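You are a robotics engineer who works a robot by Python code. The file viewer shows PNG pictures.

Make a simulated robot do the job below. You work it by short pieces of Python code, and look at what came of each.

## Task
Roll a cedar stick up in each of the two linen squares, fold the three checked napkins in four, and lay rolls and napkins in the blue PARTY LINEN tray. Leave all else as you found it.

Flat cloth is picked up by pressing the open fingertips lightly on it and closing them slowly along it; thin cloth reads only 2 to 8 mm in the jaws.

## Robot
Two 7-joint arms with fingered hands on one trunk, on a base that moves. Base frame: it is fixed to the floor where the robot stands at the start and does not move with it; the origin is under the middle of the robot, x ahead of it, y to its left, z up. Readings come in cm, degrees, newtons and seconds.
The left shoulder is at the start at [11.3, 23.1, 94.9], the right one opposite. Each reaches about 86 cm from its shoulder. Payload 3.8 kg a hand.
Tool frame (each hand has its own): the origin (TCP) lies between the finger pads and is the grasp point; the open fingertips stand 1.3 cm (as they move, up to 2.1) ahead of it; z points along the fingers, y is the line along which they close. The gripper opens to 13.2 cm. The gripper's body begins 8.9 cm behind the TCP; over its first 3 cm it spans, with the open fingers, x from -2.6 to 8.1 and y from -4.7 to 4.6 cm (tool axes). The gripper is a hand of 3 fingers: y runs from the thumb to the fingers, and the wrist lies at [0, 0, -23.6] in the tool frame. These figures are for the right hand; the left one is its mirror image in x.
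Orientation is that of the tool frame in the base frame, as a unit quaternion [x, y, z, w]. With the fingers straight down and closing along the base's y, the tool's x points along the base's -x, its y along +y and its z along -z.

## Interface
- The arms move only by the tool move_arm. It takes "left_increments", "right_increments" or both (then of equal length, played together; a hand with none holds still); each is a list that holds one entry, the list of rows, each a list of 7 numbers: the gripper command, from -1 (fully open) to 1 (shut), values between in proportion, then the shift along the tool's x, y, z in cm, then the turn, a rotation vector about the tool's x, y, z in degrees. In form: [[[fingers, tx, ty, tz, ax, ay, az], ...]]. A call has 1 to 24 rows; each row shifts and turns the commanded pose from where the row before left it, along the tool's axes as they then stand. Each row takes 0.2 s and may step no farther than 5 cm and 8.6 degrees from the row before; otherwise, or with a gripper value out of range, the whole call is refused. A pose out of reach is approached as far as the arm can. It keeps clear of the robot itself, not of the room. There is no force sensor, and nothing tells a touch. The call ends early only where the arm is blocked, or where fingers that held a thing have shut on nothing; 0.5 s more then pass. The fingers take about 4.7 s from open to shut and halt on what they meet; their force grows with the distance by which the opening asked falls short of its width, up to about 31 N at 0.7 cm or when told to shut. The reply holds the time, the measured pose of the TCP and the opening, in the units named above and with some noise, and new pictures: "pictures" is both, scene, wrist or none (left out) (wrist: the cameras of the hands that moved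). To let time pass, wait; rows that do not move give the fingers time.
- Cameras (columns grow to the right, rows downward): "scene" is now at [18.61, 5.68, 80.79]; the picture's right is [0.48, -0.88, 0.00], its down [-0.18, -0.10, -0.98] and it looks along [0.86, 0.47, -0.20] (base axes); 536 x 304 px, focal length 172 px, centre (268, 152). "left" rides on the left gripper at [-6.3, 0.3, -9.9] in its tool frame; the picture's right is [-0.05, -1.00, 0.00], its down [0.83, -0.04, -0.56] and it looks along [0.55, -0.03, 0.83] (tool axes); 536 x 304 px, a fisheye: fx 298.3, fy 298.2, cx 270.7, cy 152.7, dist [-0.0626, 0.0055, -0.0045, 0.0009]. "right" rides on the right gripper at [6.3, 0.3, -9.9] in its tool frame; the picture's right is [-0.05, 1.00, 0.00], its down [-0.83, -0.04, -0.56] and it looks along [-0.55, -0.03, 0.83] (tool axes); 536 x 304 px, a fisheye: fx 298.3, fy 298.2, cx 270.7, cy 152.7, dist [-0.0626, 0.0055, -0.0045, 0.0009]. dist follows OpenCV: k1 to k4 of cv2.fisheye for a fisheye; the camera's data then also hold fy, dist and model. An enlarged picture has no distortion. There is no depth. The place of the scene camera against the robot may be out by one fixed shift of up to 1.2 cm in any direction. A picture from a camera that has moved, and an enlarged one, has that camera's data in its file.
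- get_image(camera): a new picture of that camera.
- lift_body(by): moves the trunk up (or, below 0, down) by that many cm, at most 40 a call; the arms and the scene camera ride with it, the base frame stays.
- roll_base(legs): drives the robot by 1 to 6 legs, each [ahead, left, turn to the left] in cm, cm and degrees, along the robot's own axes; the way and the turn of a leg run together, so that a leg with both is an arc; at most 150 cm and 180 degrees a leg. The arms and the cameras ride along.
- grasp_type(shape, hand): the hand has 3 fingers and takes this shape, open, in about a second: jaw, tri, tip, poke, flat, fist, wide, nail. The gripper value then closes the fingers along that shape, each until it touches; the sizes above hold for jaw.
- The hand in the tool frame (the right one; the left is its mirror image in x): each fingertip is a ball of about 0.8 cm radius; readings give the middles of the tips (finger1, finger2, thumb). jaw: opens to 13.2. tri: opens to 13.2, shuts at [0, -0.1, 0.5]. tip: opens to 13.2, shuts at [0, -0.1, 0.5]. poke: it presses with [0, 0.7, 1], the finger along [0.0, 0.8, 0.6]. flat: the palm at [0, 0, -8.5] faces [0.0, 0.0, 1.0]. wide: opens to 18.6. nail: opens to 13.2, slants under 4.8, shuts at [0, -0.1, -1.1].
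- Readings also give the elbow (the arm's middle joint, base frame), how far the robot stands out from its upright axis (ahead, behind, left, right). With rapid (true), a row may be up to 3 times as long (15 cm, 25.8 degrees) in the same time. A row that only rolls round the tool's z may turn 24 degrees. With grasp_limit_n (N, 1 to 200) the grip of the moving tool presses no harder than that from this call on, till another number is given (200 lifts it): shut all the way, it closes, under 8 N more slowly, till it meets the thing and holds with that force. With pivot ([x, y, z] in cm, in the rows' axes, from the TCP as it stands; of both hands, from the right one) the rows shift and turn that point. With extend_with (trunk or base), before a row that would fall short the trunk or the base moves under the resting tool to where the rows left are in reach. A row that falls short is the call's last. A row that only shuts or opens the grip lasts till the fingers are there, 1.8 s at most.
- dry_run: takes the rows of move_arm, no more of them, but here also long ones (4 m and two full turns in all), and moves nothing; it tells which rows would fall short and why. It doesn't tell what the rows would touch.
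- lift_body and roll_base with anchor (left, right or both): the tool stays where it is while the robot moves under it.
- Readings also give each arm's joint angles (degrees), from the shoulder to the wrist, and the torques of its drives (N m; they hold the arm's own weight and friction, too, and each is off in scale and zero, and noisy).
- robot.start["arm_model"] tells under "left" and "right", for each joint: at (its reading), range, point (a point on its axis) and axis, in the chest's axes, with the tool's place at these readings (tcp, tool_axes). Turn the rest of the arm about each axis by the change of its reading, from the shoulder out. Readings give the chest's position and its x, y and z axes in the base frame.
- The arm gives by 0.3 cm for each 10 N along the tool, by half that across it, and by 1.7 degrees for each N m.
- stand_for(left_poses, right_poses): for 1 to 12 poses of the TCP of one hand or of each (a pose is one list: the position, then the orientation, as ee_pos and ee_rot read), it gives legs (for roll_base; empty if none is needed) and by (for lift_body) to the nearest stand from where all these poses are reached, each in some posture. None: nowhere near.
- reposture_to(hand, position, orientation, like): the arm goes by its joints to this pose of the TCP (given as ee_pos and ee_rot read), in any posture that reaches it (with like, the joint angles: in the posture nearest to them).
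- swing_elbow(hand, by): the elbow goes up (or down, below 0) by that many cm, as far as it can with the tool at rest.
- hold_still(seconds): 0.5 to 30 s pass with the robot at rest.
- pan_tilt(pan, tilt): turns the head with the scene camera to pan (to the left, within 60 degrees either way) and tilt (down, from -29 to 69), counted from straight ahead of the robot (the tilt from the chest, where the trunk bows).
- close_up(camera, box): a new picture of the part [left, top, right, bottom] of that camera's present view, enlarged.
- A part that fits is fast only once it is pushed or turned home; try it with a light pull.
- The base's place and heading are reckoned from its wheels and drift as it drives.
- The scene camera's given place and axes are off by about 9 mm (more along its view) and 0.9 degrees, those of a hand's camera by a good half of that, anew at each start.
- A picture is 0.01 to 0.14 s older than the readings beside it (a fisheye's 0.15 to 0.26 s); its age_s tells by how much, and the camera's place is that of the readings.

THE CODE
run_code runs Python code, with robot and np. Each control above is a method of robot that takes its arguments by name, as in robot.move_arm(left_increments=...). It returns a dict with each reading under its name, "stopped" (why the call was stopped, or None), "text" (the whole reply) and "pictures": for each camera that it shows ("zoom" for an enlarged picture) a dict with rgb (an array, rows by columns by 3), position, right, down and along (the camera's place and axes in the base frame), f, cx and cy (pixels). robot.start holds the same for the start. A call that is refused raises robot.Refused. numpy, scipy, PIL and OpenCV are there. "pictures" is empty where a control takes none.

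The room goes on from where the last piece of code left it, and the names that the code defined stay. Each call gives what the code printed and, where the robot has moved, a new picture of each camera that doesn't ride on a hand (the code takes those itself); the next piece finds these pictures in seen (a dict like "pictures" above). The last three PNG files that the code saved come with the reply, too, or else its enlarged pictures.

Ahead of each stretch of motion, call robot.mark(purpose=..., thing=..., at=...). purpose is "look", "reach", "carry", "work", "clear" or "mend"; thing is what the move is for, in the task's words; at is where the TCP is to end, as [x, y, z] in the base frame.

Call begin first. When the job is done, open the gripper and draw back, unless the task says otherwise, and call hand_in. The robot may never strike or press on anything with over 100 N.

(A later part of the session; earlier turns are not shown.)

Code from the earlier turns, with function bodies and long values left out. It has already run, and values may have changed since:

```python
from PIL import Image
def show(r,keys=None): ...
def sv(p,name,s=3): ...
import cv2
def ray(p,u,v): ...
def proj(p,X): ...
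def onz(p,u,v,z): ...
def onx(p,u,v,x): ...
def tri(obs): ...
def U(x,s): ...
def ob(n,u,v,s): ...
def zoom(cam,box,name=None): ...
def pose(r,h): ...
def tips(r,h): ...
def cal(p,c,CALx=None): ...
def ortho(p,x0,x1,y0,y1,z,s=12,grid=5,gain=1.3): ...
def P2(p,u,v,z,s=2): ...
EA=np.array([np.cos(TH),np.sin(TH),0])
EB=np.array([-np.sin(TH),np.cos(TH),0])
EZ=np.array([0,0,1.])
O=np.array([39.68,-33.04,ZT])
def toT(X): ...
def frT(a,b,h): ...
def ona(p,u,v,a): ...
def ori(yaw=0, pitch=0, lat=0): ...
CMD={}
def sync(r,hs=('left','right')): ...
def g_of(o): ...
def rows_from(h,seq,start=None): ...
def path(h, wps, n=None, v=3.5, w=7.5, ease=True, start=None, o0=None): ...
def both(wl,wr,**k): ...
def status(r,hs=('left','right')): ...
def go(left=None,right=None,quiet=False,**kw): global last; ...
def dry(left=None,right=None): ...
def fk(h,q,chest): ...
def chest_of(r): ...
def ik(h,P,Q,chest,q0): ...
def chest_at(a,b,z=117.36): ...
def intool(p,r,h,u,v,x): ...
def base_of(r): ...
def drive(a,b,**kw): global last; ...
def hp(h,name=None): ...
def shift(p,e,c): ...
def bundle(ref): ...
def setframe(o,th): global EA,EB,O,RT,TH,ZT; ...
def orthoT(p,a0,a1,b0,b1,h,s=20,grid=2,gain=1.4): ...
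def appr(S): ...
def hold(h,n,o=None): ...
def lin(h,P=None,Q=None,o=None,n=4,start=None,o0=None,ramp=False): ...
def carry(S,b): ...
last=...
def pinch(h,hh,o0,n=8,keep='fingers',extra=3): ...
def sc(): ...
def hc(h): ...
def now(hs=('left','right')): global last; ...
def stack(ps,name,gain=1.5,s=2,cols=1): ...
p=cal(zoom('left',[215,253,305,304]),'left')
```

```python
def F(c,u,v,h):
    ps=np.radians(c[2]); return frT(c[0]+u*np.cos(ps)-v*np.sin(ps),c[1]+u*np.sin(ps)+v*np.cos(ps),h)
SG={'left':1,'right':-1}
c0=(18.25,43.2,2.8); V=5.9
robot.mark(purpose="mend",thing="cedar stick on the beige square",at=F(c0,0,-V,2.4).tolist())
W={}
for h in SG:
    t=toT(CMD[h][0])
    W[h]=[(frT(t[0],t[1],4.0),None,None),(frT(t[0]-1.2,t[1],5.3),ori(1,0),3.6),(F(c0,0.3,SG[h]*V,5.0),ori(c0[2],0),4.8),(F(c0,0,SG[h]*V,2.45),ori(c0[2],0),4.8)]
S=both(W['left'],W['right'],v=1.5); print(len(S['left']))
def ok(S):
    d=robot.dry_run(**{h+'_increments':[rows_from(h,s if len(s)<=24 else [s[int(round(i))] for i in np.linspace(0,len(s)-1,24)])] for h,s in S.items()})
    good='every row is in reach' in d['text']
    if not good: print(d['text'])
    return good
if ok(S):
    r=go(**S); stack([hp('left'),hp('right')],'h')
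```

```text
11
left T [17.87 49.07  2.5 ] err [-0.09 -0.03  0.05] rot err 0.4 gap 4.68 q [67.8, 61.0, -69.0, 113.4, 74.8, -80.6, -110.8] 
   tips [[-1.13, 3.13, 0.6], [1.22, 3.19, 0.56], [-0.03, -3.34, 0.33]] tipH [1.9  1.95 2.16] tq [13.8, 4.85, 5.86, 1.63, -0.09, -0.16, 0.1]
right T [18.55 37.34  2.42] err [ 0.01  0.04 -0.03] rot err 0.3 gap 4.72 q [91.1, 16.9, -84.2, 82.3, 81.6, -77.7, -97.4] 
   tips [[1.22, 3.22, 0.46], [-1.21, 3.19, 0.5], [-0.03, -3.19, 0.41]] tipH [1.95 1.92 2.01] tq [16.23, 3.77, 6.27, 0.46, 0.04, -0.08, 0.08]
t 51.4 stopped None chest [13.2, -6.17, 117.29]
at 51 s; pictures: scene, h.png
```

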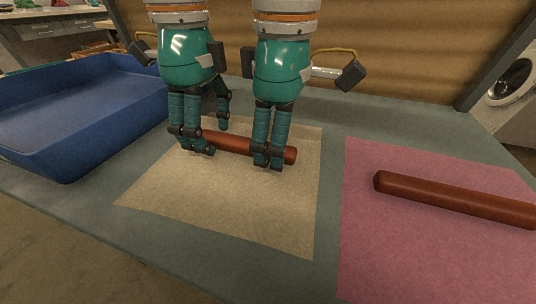

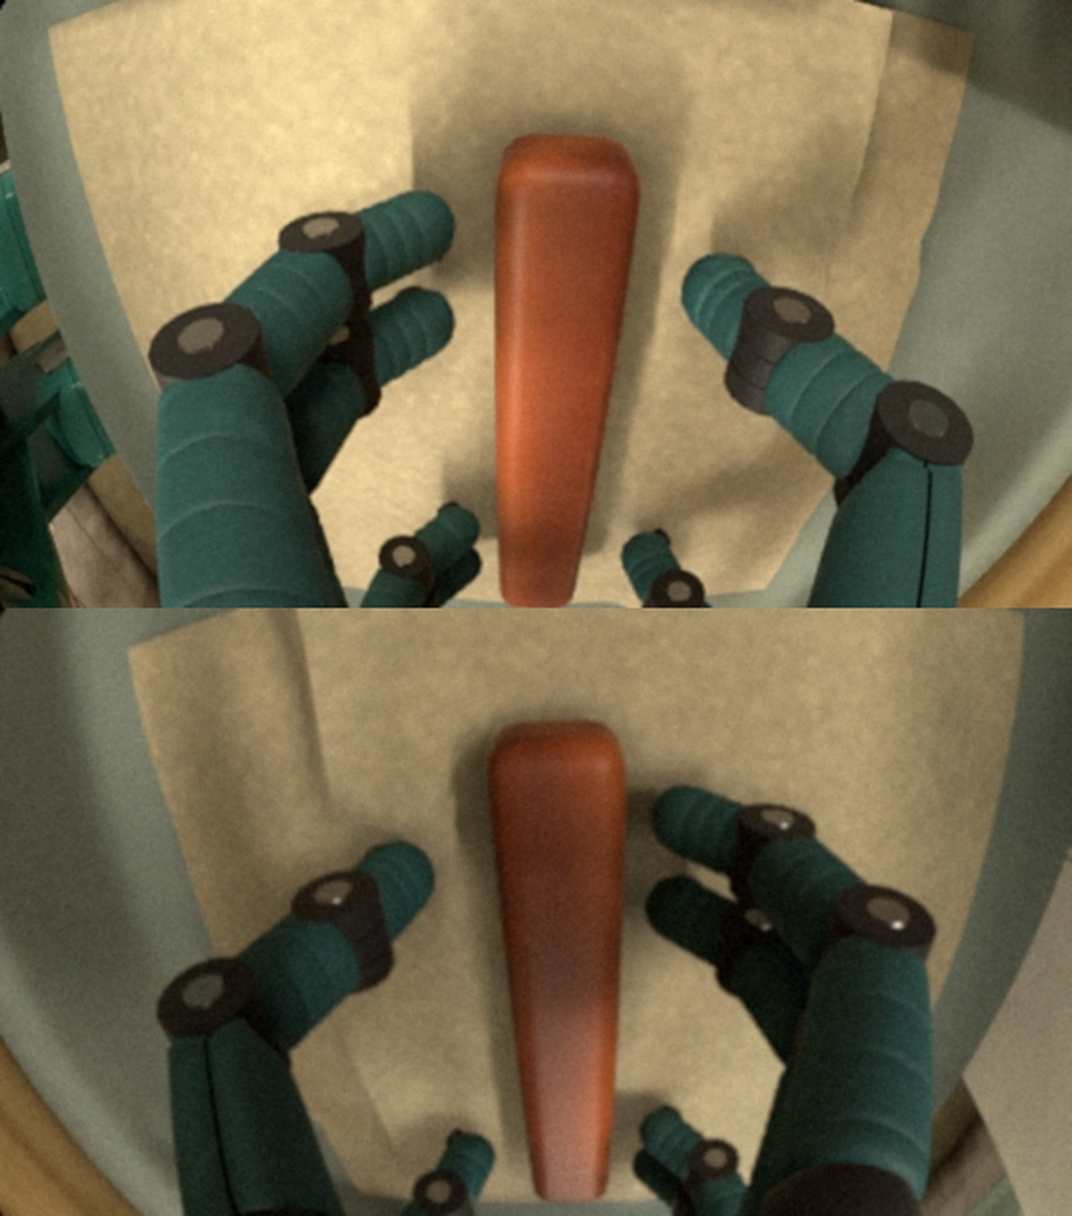

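```python
robot.mark(purpose="carry",thing="cedar stick on the beige square",at=F((22.2,43.6,3.7),0,-V,2.3).tolist())
r=go(**{h:lin(h,F(c0,0,SG[h]*V,2.3),o=1.5,n=5) for h in SG},grasp_limit_n=8)
c1=(22.2,43.6,3.7)
W={h:[(F(c0,0.3,SG[h]*V,3.3),None,None),(F(c1,-0.2,SG[h]*V,3.5),ori(c1[2],0),None),(F(c1,0,SG[h]*V,2.35),ori(c1[2],0),None)] for h in SG}
r=go(**both(W['left'],W['right'],v=1.2),quiet=True)
robot.mark(purpose="reach",thing="far edge of the beige linen square",at=F(c1,-.8,-V,3).tolist())
S={}
for h in SG:
    s=hold(h,2,3.6); s+=lin(h,F(c1,-0.3,SG[h]*V,3.3),o=11,n=4,start=s[-1][:2]); s+=lin(h,F(c1,-0.9,SG[h]*V,3.0),ori(c1[2],-3),o=11,n=10,start=s[-1][:2]); S[h]=s
r=go(**S)
stack([hp('left'),hp('right')],'h')
stack([orthoT(p,0,32,28,59,0.25,s=20) for p in(sc(),hc('left'),hc('right'))],'o',gain=1,s=1,cols=3)
```

```text
left T [17.88 49.08  2.35] err [-0.08 -0.02  0.05] rot err 0.3 gap 2.6 q [67.7, 60.9, -69.1, 113.2, 74.6, -80.6, -110.8] 
   tips [[-1.27, 2.03, 0.48], [1.18, 2.07, 0.44], [-0.02, -2.12, 0.38]] tipH [1.87 1.92 1.97] tq [13.25, 4.5, 5.54, 1.55, 0.04, -0.13, 0.06]
right T [18.55 37.33  2.37] err [0.01 0.03 0.07] rot err 0.3 gap 2.5 q [91.1, 16.9, -84.2, 82.3, 81.6, -77.6, -97.4] 
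   tips [[1.18, 2.08, 0.5], [-1.24, 2.06, 0.55], [-0.01, -2.11, 0.4]] tipH [1.87 1.82 1.97] tq [14.51, 2.75, 5.42, -0.21, -0.11, 0.09, 0.04]
t 53.2 stopped None chest [13.18, -6.17, 117.29]
left T [20.87 49.42  3.  ] err [-0.05 -0.01  0.  ] rot err 0.2 gap 10.88 q [70.0, 58.1, -68.0, 104.1, 79.5, -82.9, -116.5] 
   tips [[-1.15, 6.34, 0.69], [1.21, 6.26, 0.53], [0.0, -6.43, 0.36]] tipH [2.64 2.8  2.3 ] tq [15.24, 4.21, 6.34, 1.23, 0.07, -0.25, 0.04]
right T [21.74 37.68  2.97] err [ 0.05  0.02 -0.03] rot err 0.2 gap 11.0 q [92.0, 14.6, -82.7, 71.2, 86.6, -78.7, -108.0] 
   tips [[1.21, 6.33, 0.46], [-1.2, 6.09, 0.48], [0.01, -6.43, 0.6]] tipH [2.82 2.8  2.05] tq [16.63, 3.98, 6.06, 0.1, 0.09, -0.03, 0.07]
t 59.2 stopped None chest [13.21, -6.17, 117.27]
at 59 s; pictures: scene, h.png, o.png
```

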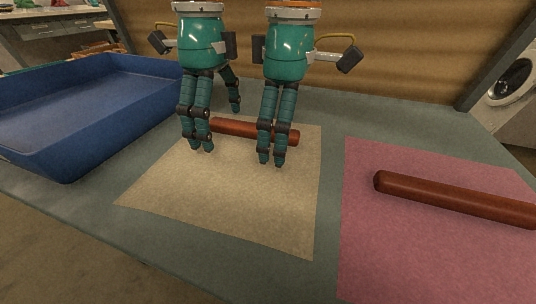

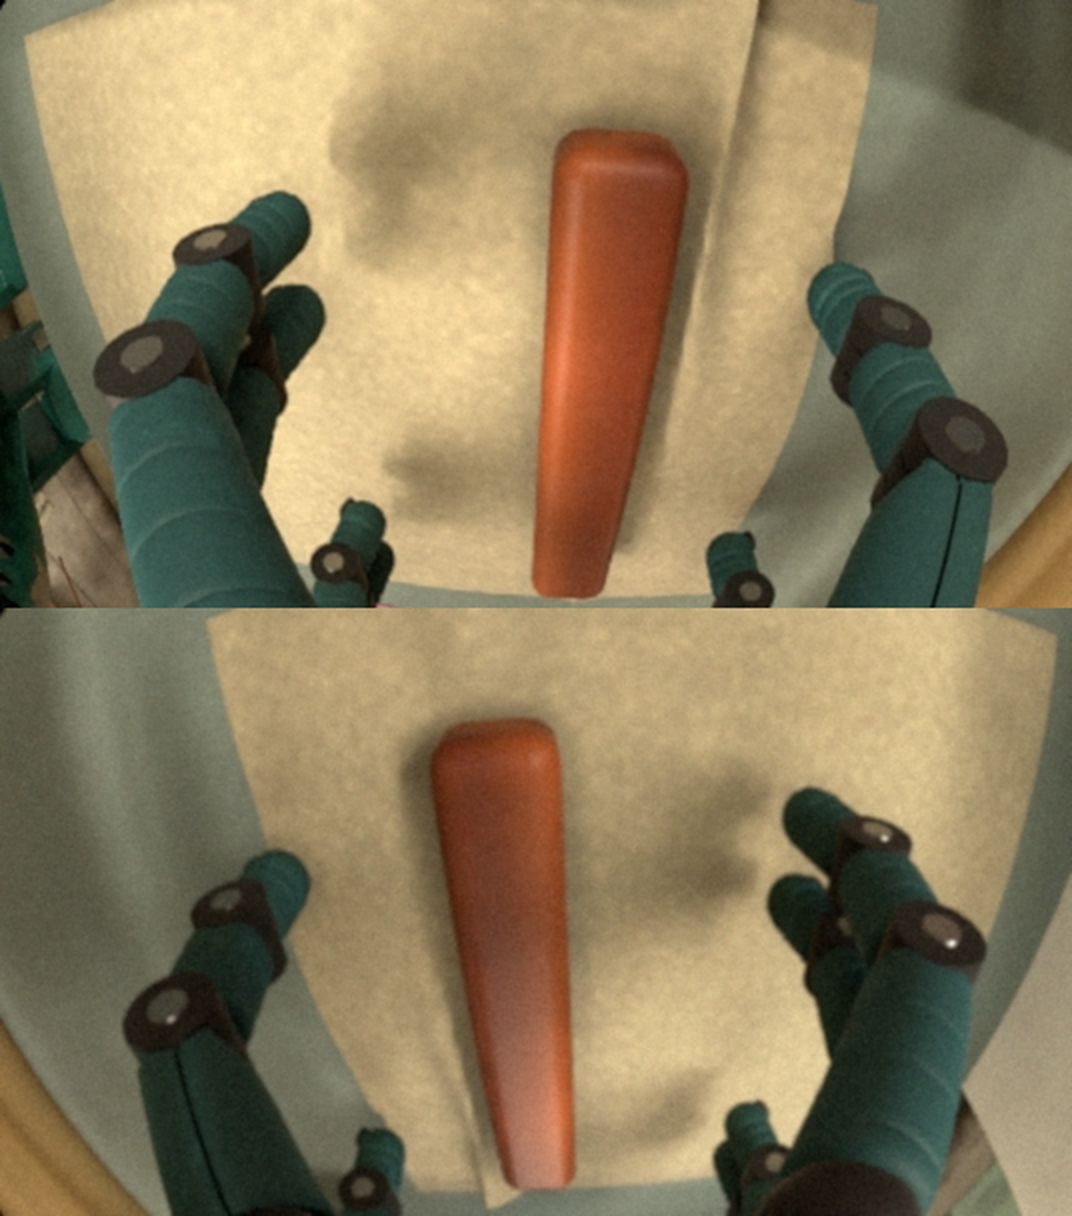

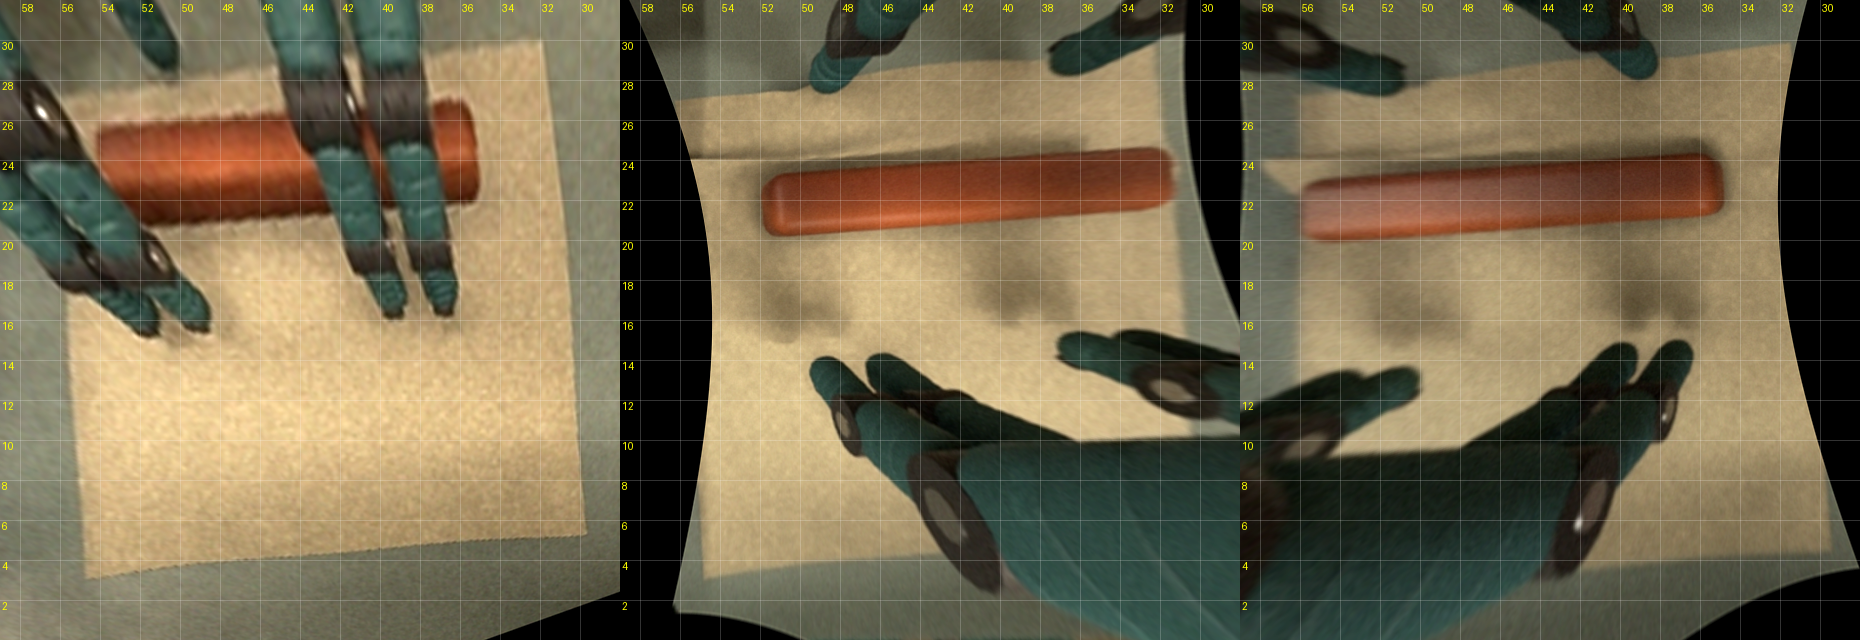

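```python
robot.mark(purpose="reach",thing="far edge of the beige linen square",at=F(c1,-.6,-V,1.9).tolist())
U0={'left':-1.1,'right':-0.6}
S={h:lin(h,F(c1,U0[h],SG[h]*V,1.88),ori(c1[2],-5),n=3) for h in SG}
for h in SG: S[h]+=[S[h][-1]]
r=go(**S)
stack([hp('left'),hp('right')],'h')
```

```text
left T [20.72 49.4   2.11] err [-0.   -0.02  0.23] rot err 0.2 gap 10.88 q [70.4, 56.9, -69.7, 101.6, 80.7, -82.4, -117.7] 
   tips [[-1.15, 6.34, 0.69], [1.21, 6.26, 0.53], [0.0, -6.43, 0.36]] tipH [1.96 2.1  1.22] tq [12.82, 3.72, 4.69, 1.42, -0.05, -0.08, 0.11]
right T [21.95 37.75  2.13] err [-0.04  0.07  0.25] rot err 0.8 gap 10.98 q [91.0, 13.1, -82.6, 67.3, 87.5, -78.8, -110.8] 
   tips [[1.21, 6.33, 0.46], [-1.2, 6.09, 0.48], [0.05, -6.37, 0.45]] tipH [2.13 2.1  1.21] tq [13.71, 3.09, 3.66, -0.03, 0.12, 0.32, 0.0]
t 60.1 stopped None chest [13.1, -6.2, 117.32]
at 60 s; pictures: scene, h.png
```

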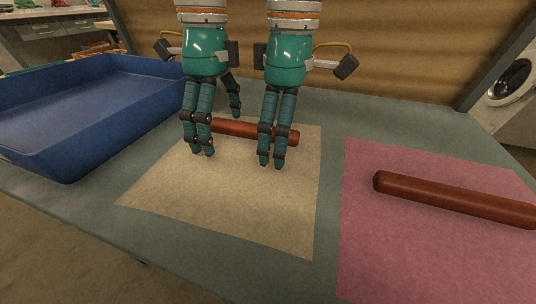

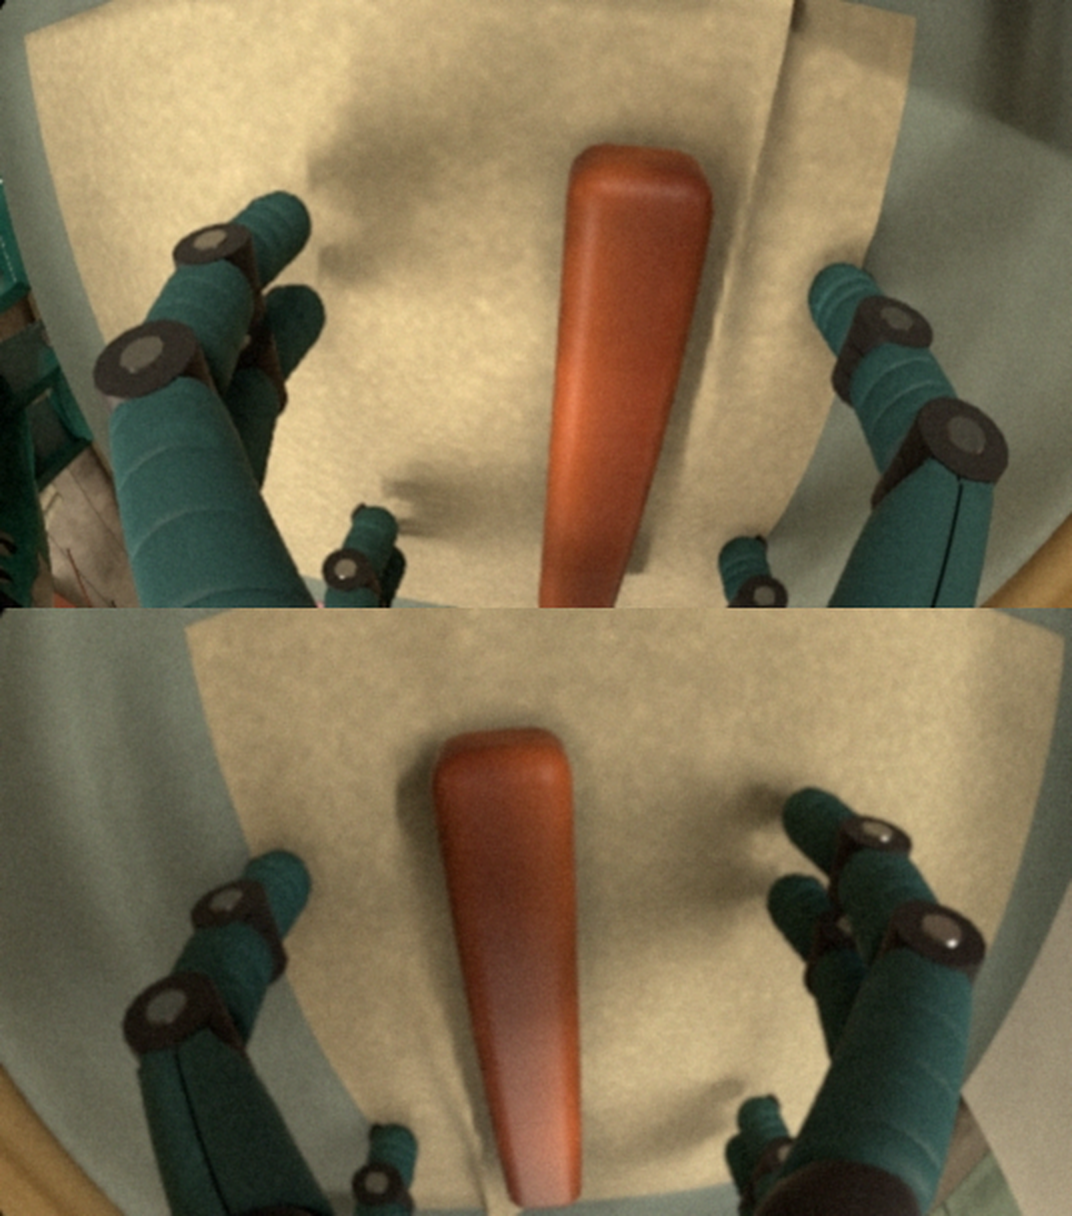

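```python
robot.mark(purpose="work",thing="far edge of the beige linen square",at=F(c1,-3.5,-V,1.9).tolist())
S={h:lin(h,F(c1,-3.5,SG[h]*V,1.9),ori(c1[2],-5),n=6) for h in SG}
r=go(**S)
stack([hp('left'),hp('right')],'h')
```

```text
left T [18.39 49.25  2.08] err [ 0.07 -0.02  0.18] rot err 0.6 gap 11.02 q [69.0, 59.0, -69.7, 107.6, 79.4, -82.1, -113.9] 
   tips [[-1.15, 6.34, 0.69], [1.21, 6.26, 0.53], [0.0, -6.43, 0.36]] tipH [1.88 2.02 1.23] tq [11.77, 4.48, 4.2, 1.7, 0.46, -0.32, 0.13]
right T [19.26 37.57  2.15] err [0.18 0.09 0.25] rot err 1.0 gap 11.0 q [90.4, 15.3, -83.0, 75.7, 85.8, -78.6, -104.5] 
   tips [[1.21, 6.33, 0.46], [-1.2, 6.09, 0.48], [0.05, -6.37, 0.45]] tipH [2.12 2.1  1.26] tq [13.67, 1.74, 4.18, 0.7, 0.56, -0.25, 0.09]
t 61.6 stopped None chest [13.17, -6.2, 117.29]
at 62 s; pictures: scene, h.png
```

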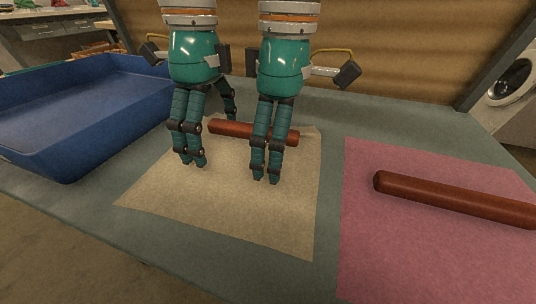

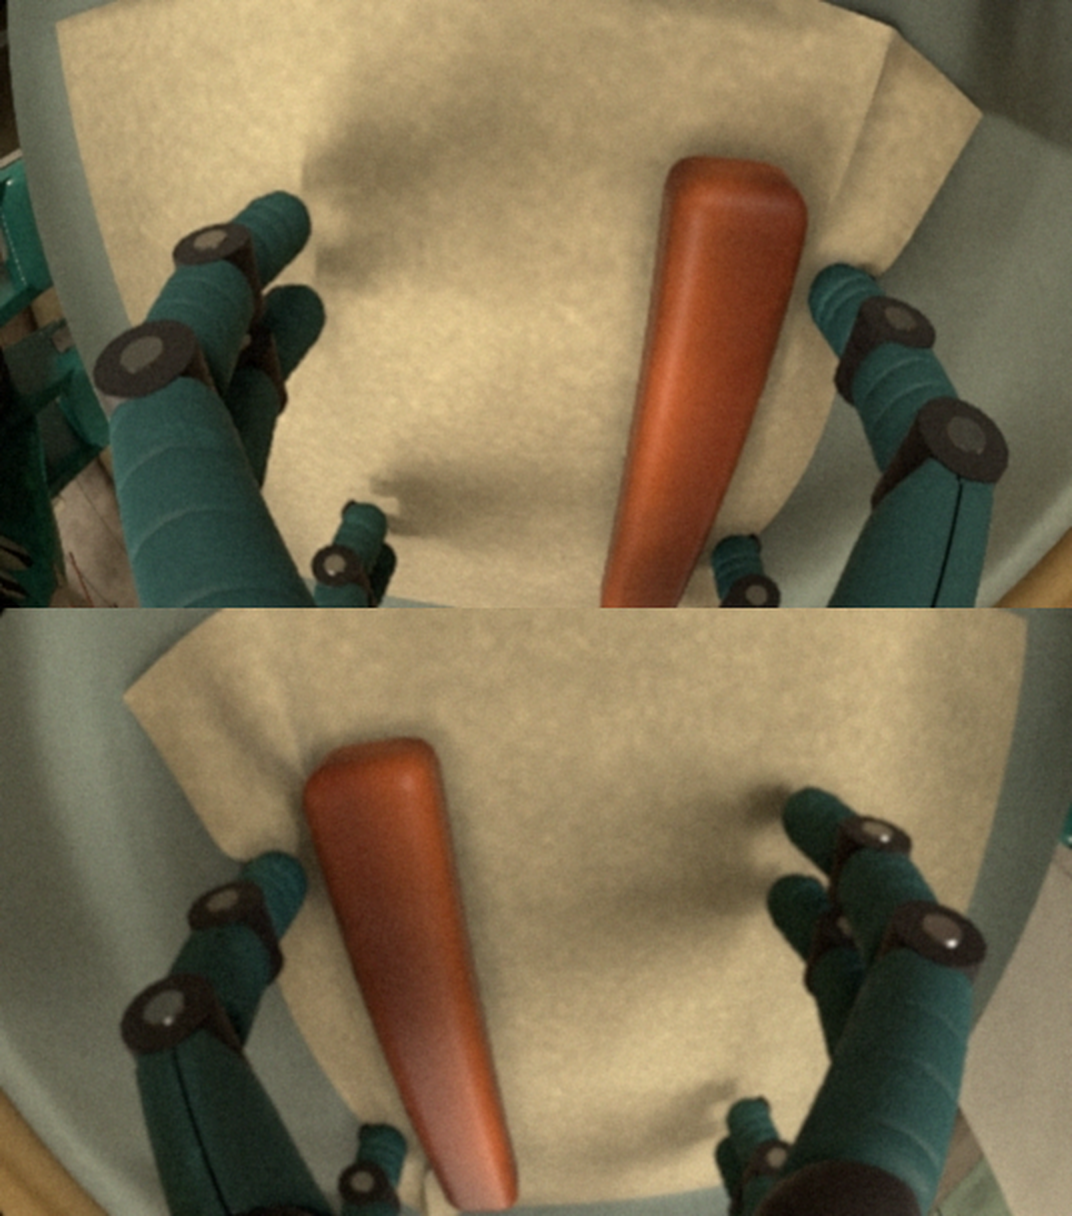

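```python
stack([zoom('left',[370,0,530,160]),zoom('right',[40,0,200,160]),zoom('left',[330,200,434,304]),zoom('right',[130,200,234,304])],'z',cols=2,s=1.5,gain=1.6)
stack([orthoT(p,14,32,28,59,0.25,s=30) for p in(hc('left'),hc('right'))]+[zoom('scene',[190,95,340,180])],'o',gain=1,s=1,cols=2)
```

```text
at 62 s; pictures: z.png, o.png
```

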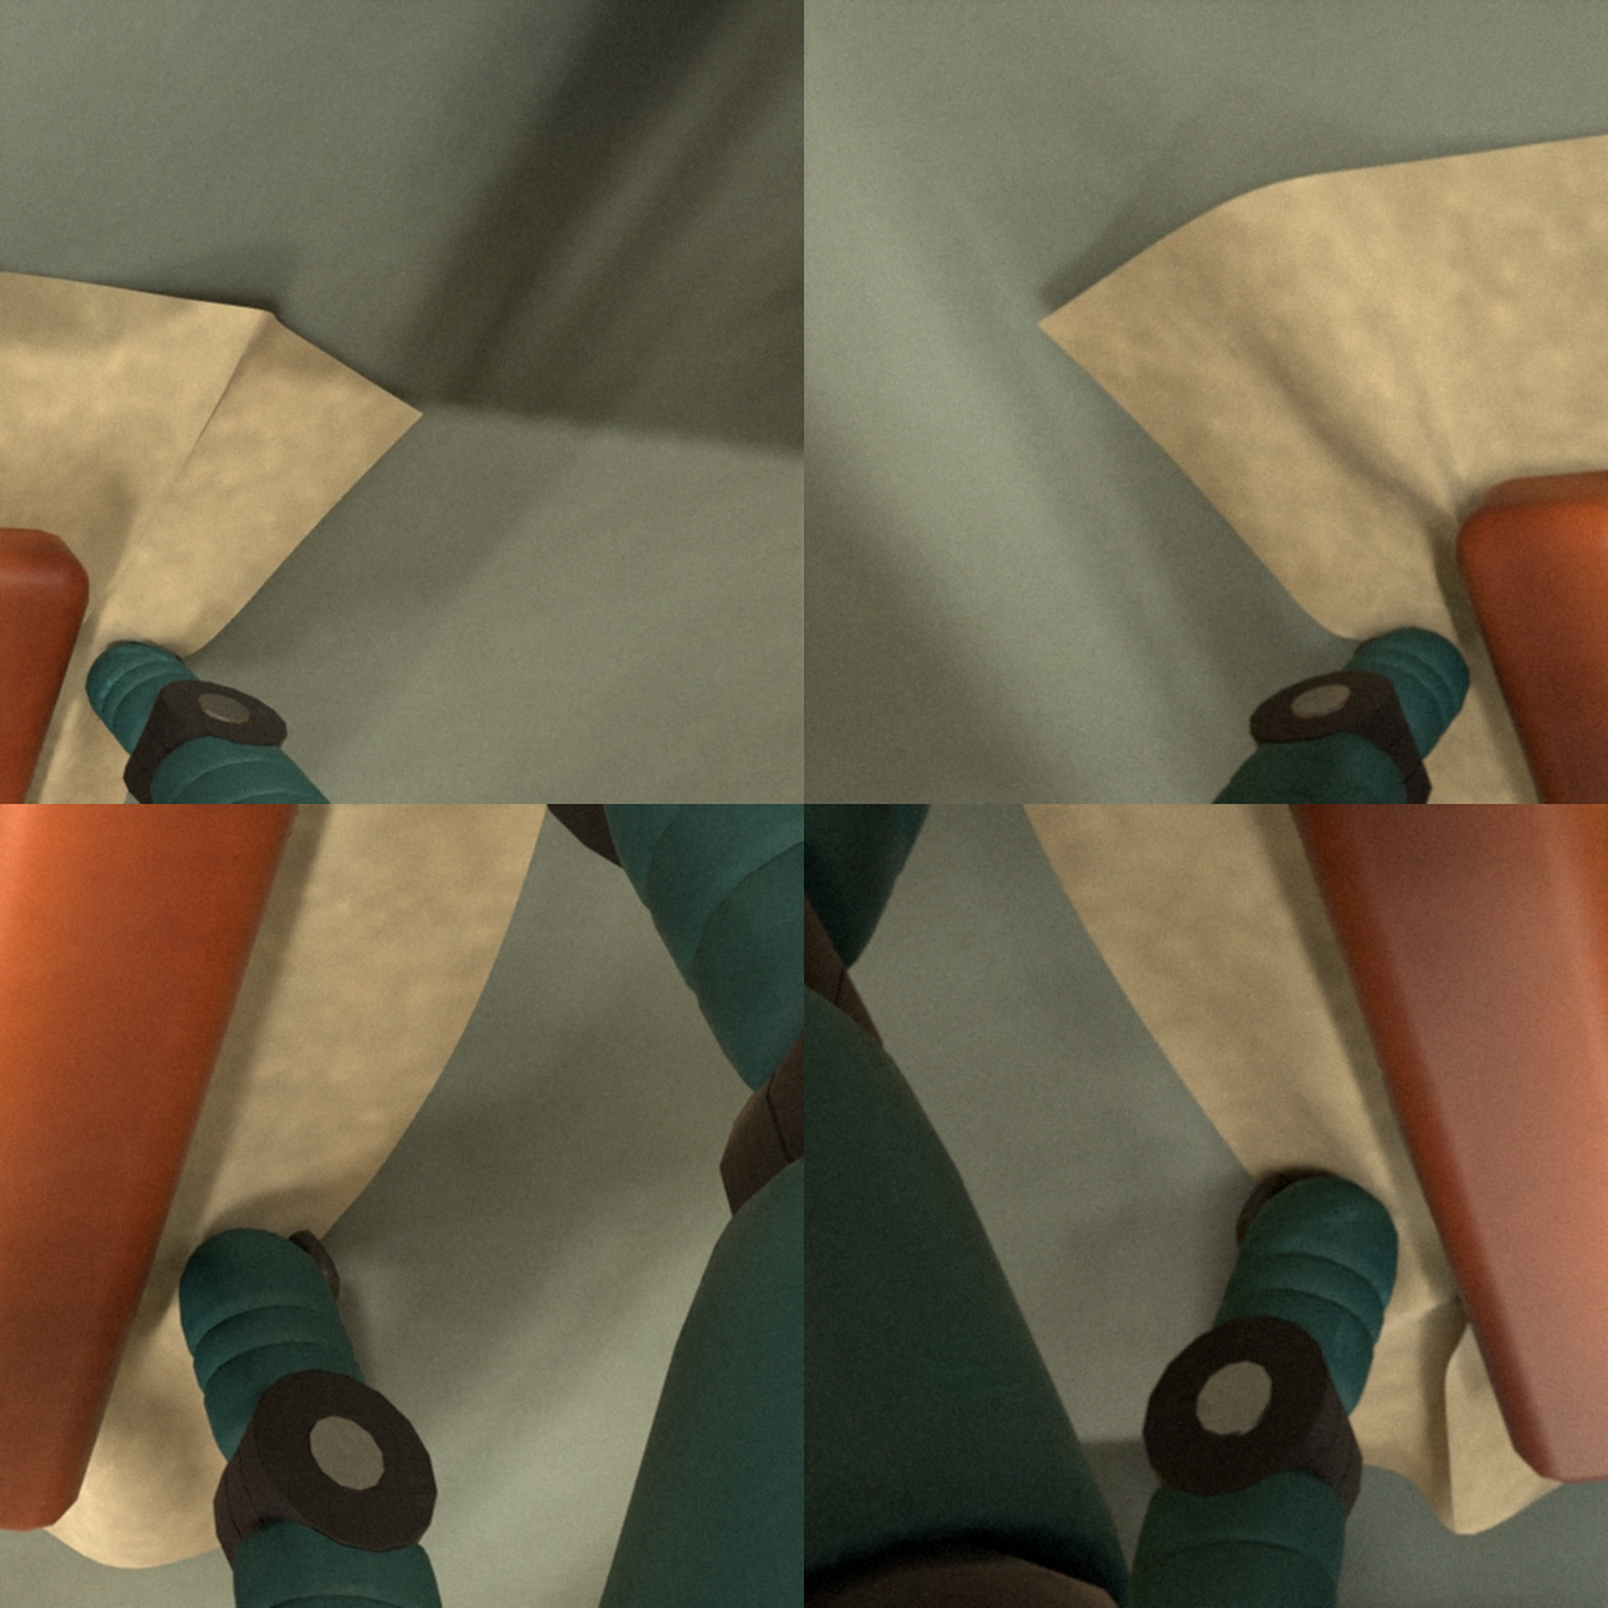

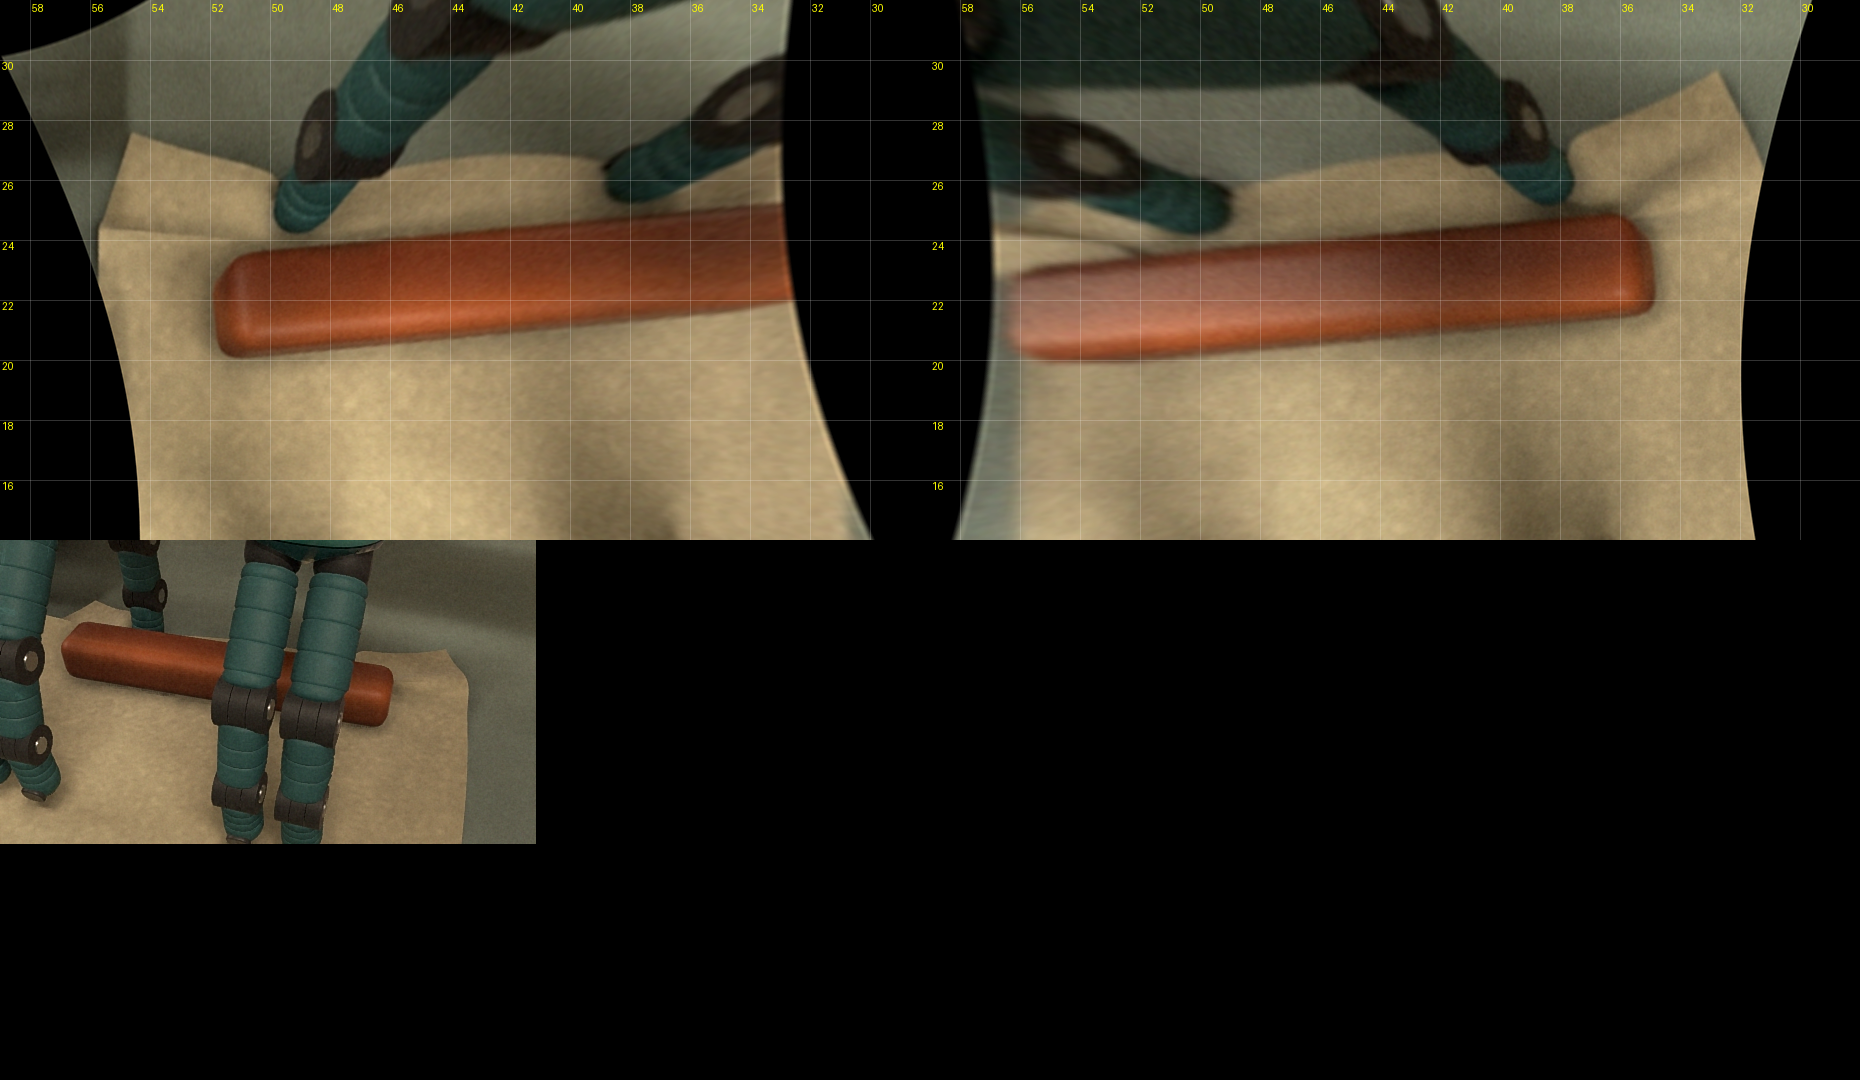

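```python
from scipy.ndimage import gaussian_filter
def zoom_at(cam,X,half,avg=1):
    p=cal(hp(cam) if cam!='scene' else robot.get_image(camera='scene')['pictures']['scene'],cam)
    u,v=proj(p,X); u=np.clip(u,half,536-half); v=np.clip(v,half,304-half)
    zs=[zoom(cam,[u-half,v-half,u+half,v+half]) for _ in range(avg)]
    z=dict(zs[0]); z['rgb']=np.mean([q['rgb'] for q in zs],0).astype(np.float32); return cal(z,cam)
def sweep(ps,a0,a1,b0,b1,hs,s=15,win=4):
    As=np.arange(a1,a0,-1/s); Bs=np.arange(b1,b0,-1/s); B,A=np.meshgrid(Bs,As); sc_=[]
    for h in hs:
        W=O+A[...,None]*EA+B[...,None]*EB+h*EZ; I=[]
        for p in ps:
            uv=proj(p,W).astype(np.float32); g=gaussian_filter(p['rgb'].astype(np.float32).mean(2),1.2)
            im=np.log(cv2.remap(g,uv[...,0],uv[...,1],cv2.INTER_LINEAR)+5); I.append(im-gaussian_filter(im,3))
        w=(win*.5,win*2.5)
        sc_.append(gaussian_filter(I[0]*I[1],w)/np.sqrt(gaussian_filter(I[0]**2,w)*gaussian_filter(I[1]**2,w)+1e-12))
    return As,Bs,np.array(sc_)
X=frT(24.5,43.8,1)
zl=zoom_at('left',X,70,3);zr=zoom_at('right',X,70,3)
hs=np.arange(-.5,3.5,.05)
As,Bs,Sc=sweep([zl,zr],18,28,41.5,46,hs)
M=Sc[:,:,15:-15].mean(2)
for i in range(0,len(As),4): print('%.1f h=%.2f c=%.2f'%(As[i],hs[M[:,i].argmax()],M[:,i].max()),end=' | ')
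stack([zl,zr],'z',cols=2,s=1.5,gain=1.5)
```

```text
28.0 h=3.30 c=0.38 | 27.7 h=3.45 c=0.09 | 27.5 h=0.55 c=0.21 | 27.2 h=0.10 c=0.28 | 26.9 h=0.25 c=0.51 | 26.7 h=0.55 c=0.66 | 26.4 h=0.15 c=0.67 | 26.1 h=0.15 c=0.77 | 25.9 h=0.15 c=0.79 | 25.6 h=0.15 c=0.70 | 25.3 h=-0.50 c=0.80 | 25.1 h=0.20 c=0.84 | 24.8 h=0.30 c=0.80 | 24.5 h=1.05 c=0.78 | 24.3 h=1.70 c=0.76 | 24.0 h=2.10 c=0.74 | 23.7 h=1.20 c=0.76 | 23.5 h=1.80 c=0.90 | 23.2 h=2.20 c=0.92 | 22.9 h=2.55 c=0.89 | 22.7 h=3.10 c=0.84 | 22.4 h=3.45 c=0.77 | 22.1 h=-0.40 c=0.73 | 21.9 h=-0.30 c=0.85 | 21.6 h=0.50 c=0.79 | 21.3 h=1.85 c=0.67 | 21.1 h=0.20 c=0.53 | 20.8 h=0.15 c=0.47 | 20.5 h=1.05 c=0.38 | 20.3 h=1.85 c=0.14 | 20.0 h=-0.50 c=0.30 | 19.7 h=-0.50 c=0.47 | 19.5 h=1.30 c=0.38 | 19.2 h=0.90 c=0.06 | 18.9 h=-0.50 c=0.00 | 18.7 h=-0.50 c=0.00 | 18.4 h=-0.50 c=0.00 | 18.1 h=-0.50 c=0.00 |
at 62 s; pictures: z.png
```

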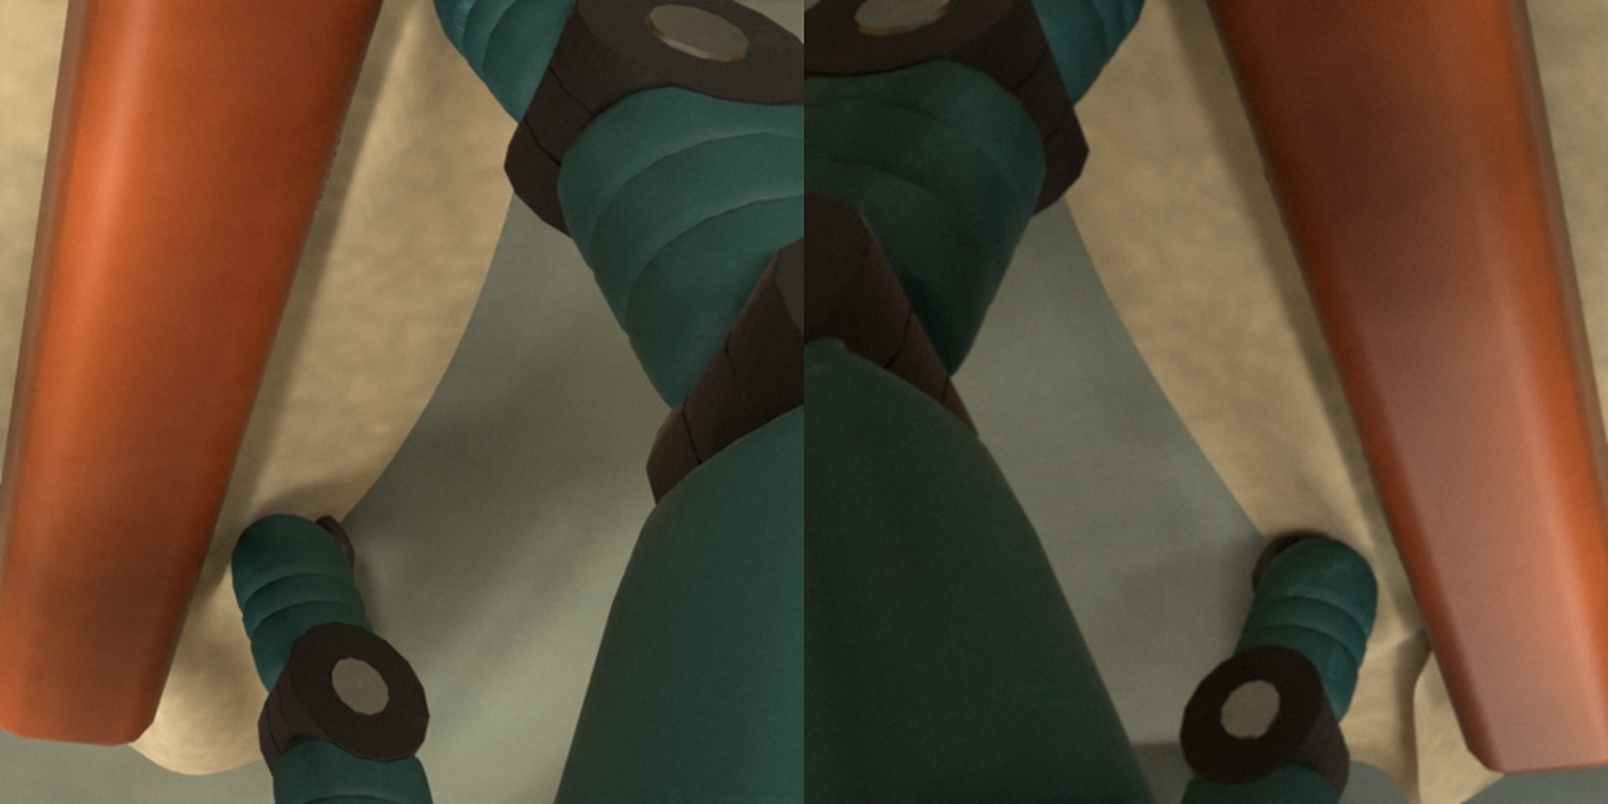

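```python
def thumb_at(X,Q,o): return X-Q.apply([0,-(o/2+.88),0.4])
S={}
for h in SG:
    s=[]
    for t in np.arange(1,15)/14:
        o=11+(4.2-11)*t; Q=ori(c1[2],-5-3*t); s.append((thumb_at(F(c1,2.85,SG[h]*V,1.05+.15*min(1,3*t)),Q,o),Q,o))
    S[h]=s+[s[-1]]
robot.mark(purpose="work",thing="cedar stick with the linen's edge",at=S['right'][-1][0].tolist())
r=go(**S,grasp_limit_n=10)
stack([hp('left'),hp('right')],'h')
X=frT(24.5,43.8,1)
stack([zoom_at('left',X,70),zoom_at('right',X,70)],'z',cols=2,s=1.5,gain=1.5)
```

```text
left T [21.64 49.49  2.05] err [-0.13  0.01  0.04] rot err 0.5 gap 4.08 q [71.1, 55.1, -69.2, 96.5, 83.5, -84.4, -121.3] 
   tips [[-1.24, 2.83, 0.56], [1.11, 2.76, 0.54], [0.0, -2.9, 0.37]] tipH [1.87 1.87 1.3 ] tq [15.13, 4.69, 5.73, 1.5, 0.11, -0.24, 0.13]
right T [22.6  37.75  2.18] err [0.06 0.05 0.17] rot err 0.7 gap 4.24 q [90.5, 11.4, -80.6, 61.4, 89.7, -81.1, -116.0] 
   tips [[1.21, 2.78, 0.57], [-1.26, 2.87, 0.52], [0.03, -2.91, 0.29]] tipH [1.96 2.05 1.52] tq [15.52, 2.07, 3.95, -0.06, 0.35, -0.31, 0.06]
t 65.2 stopped None chest [13.2, -6.19, 117.28]
at 65 s; pictures: scene, h.png, z.png
```

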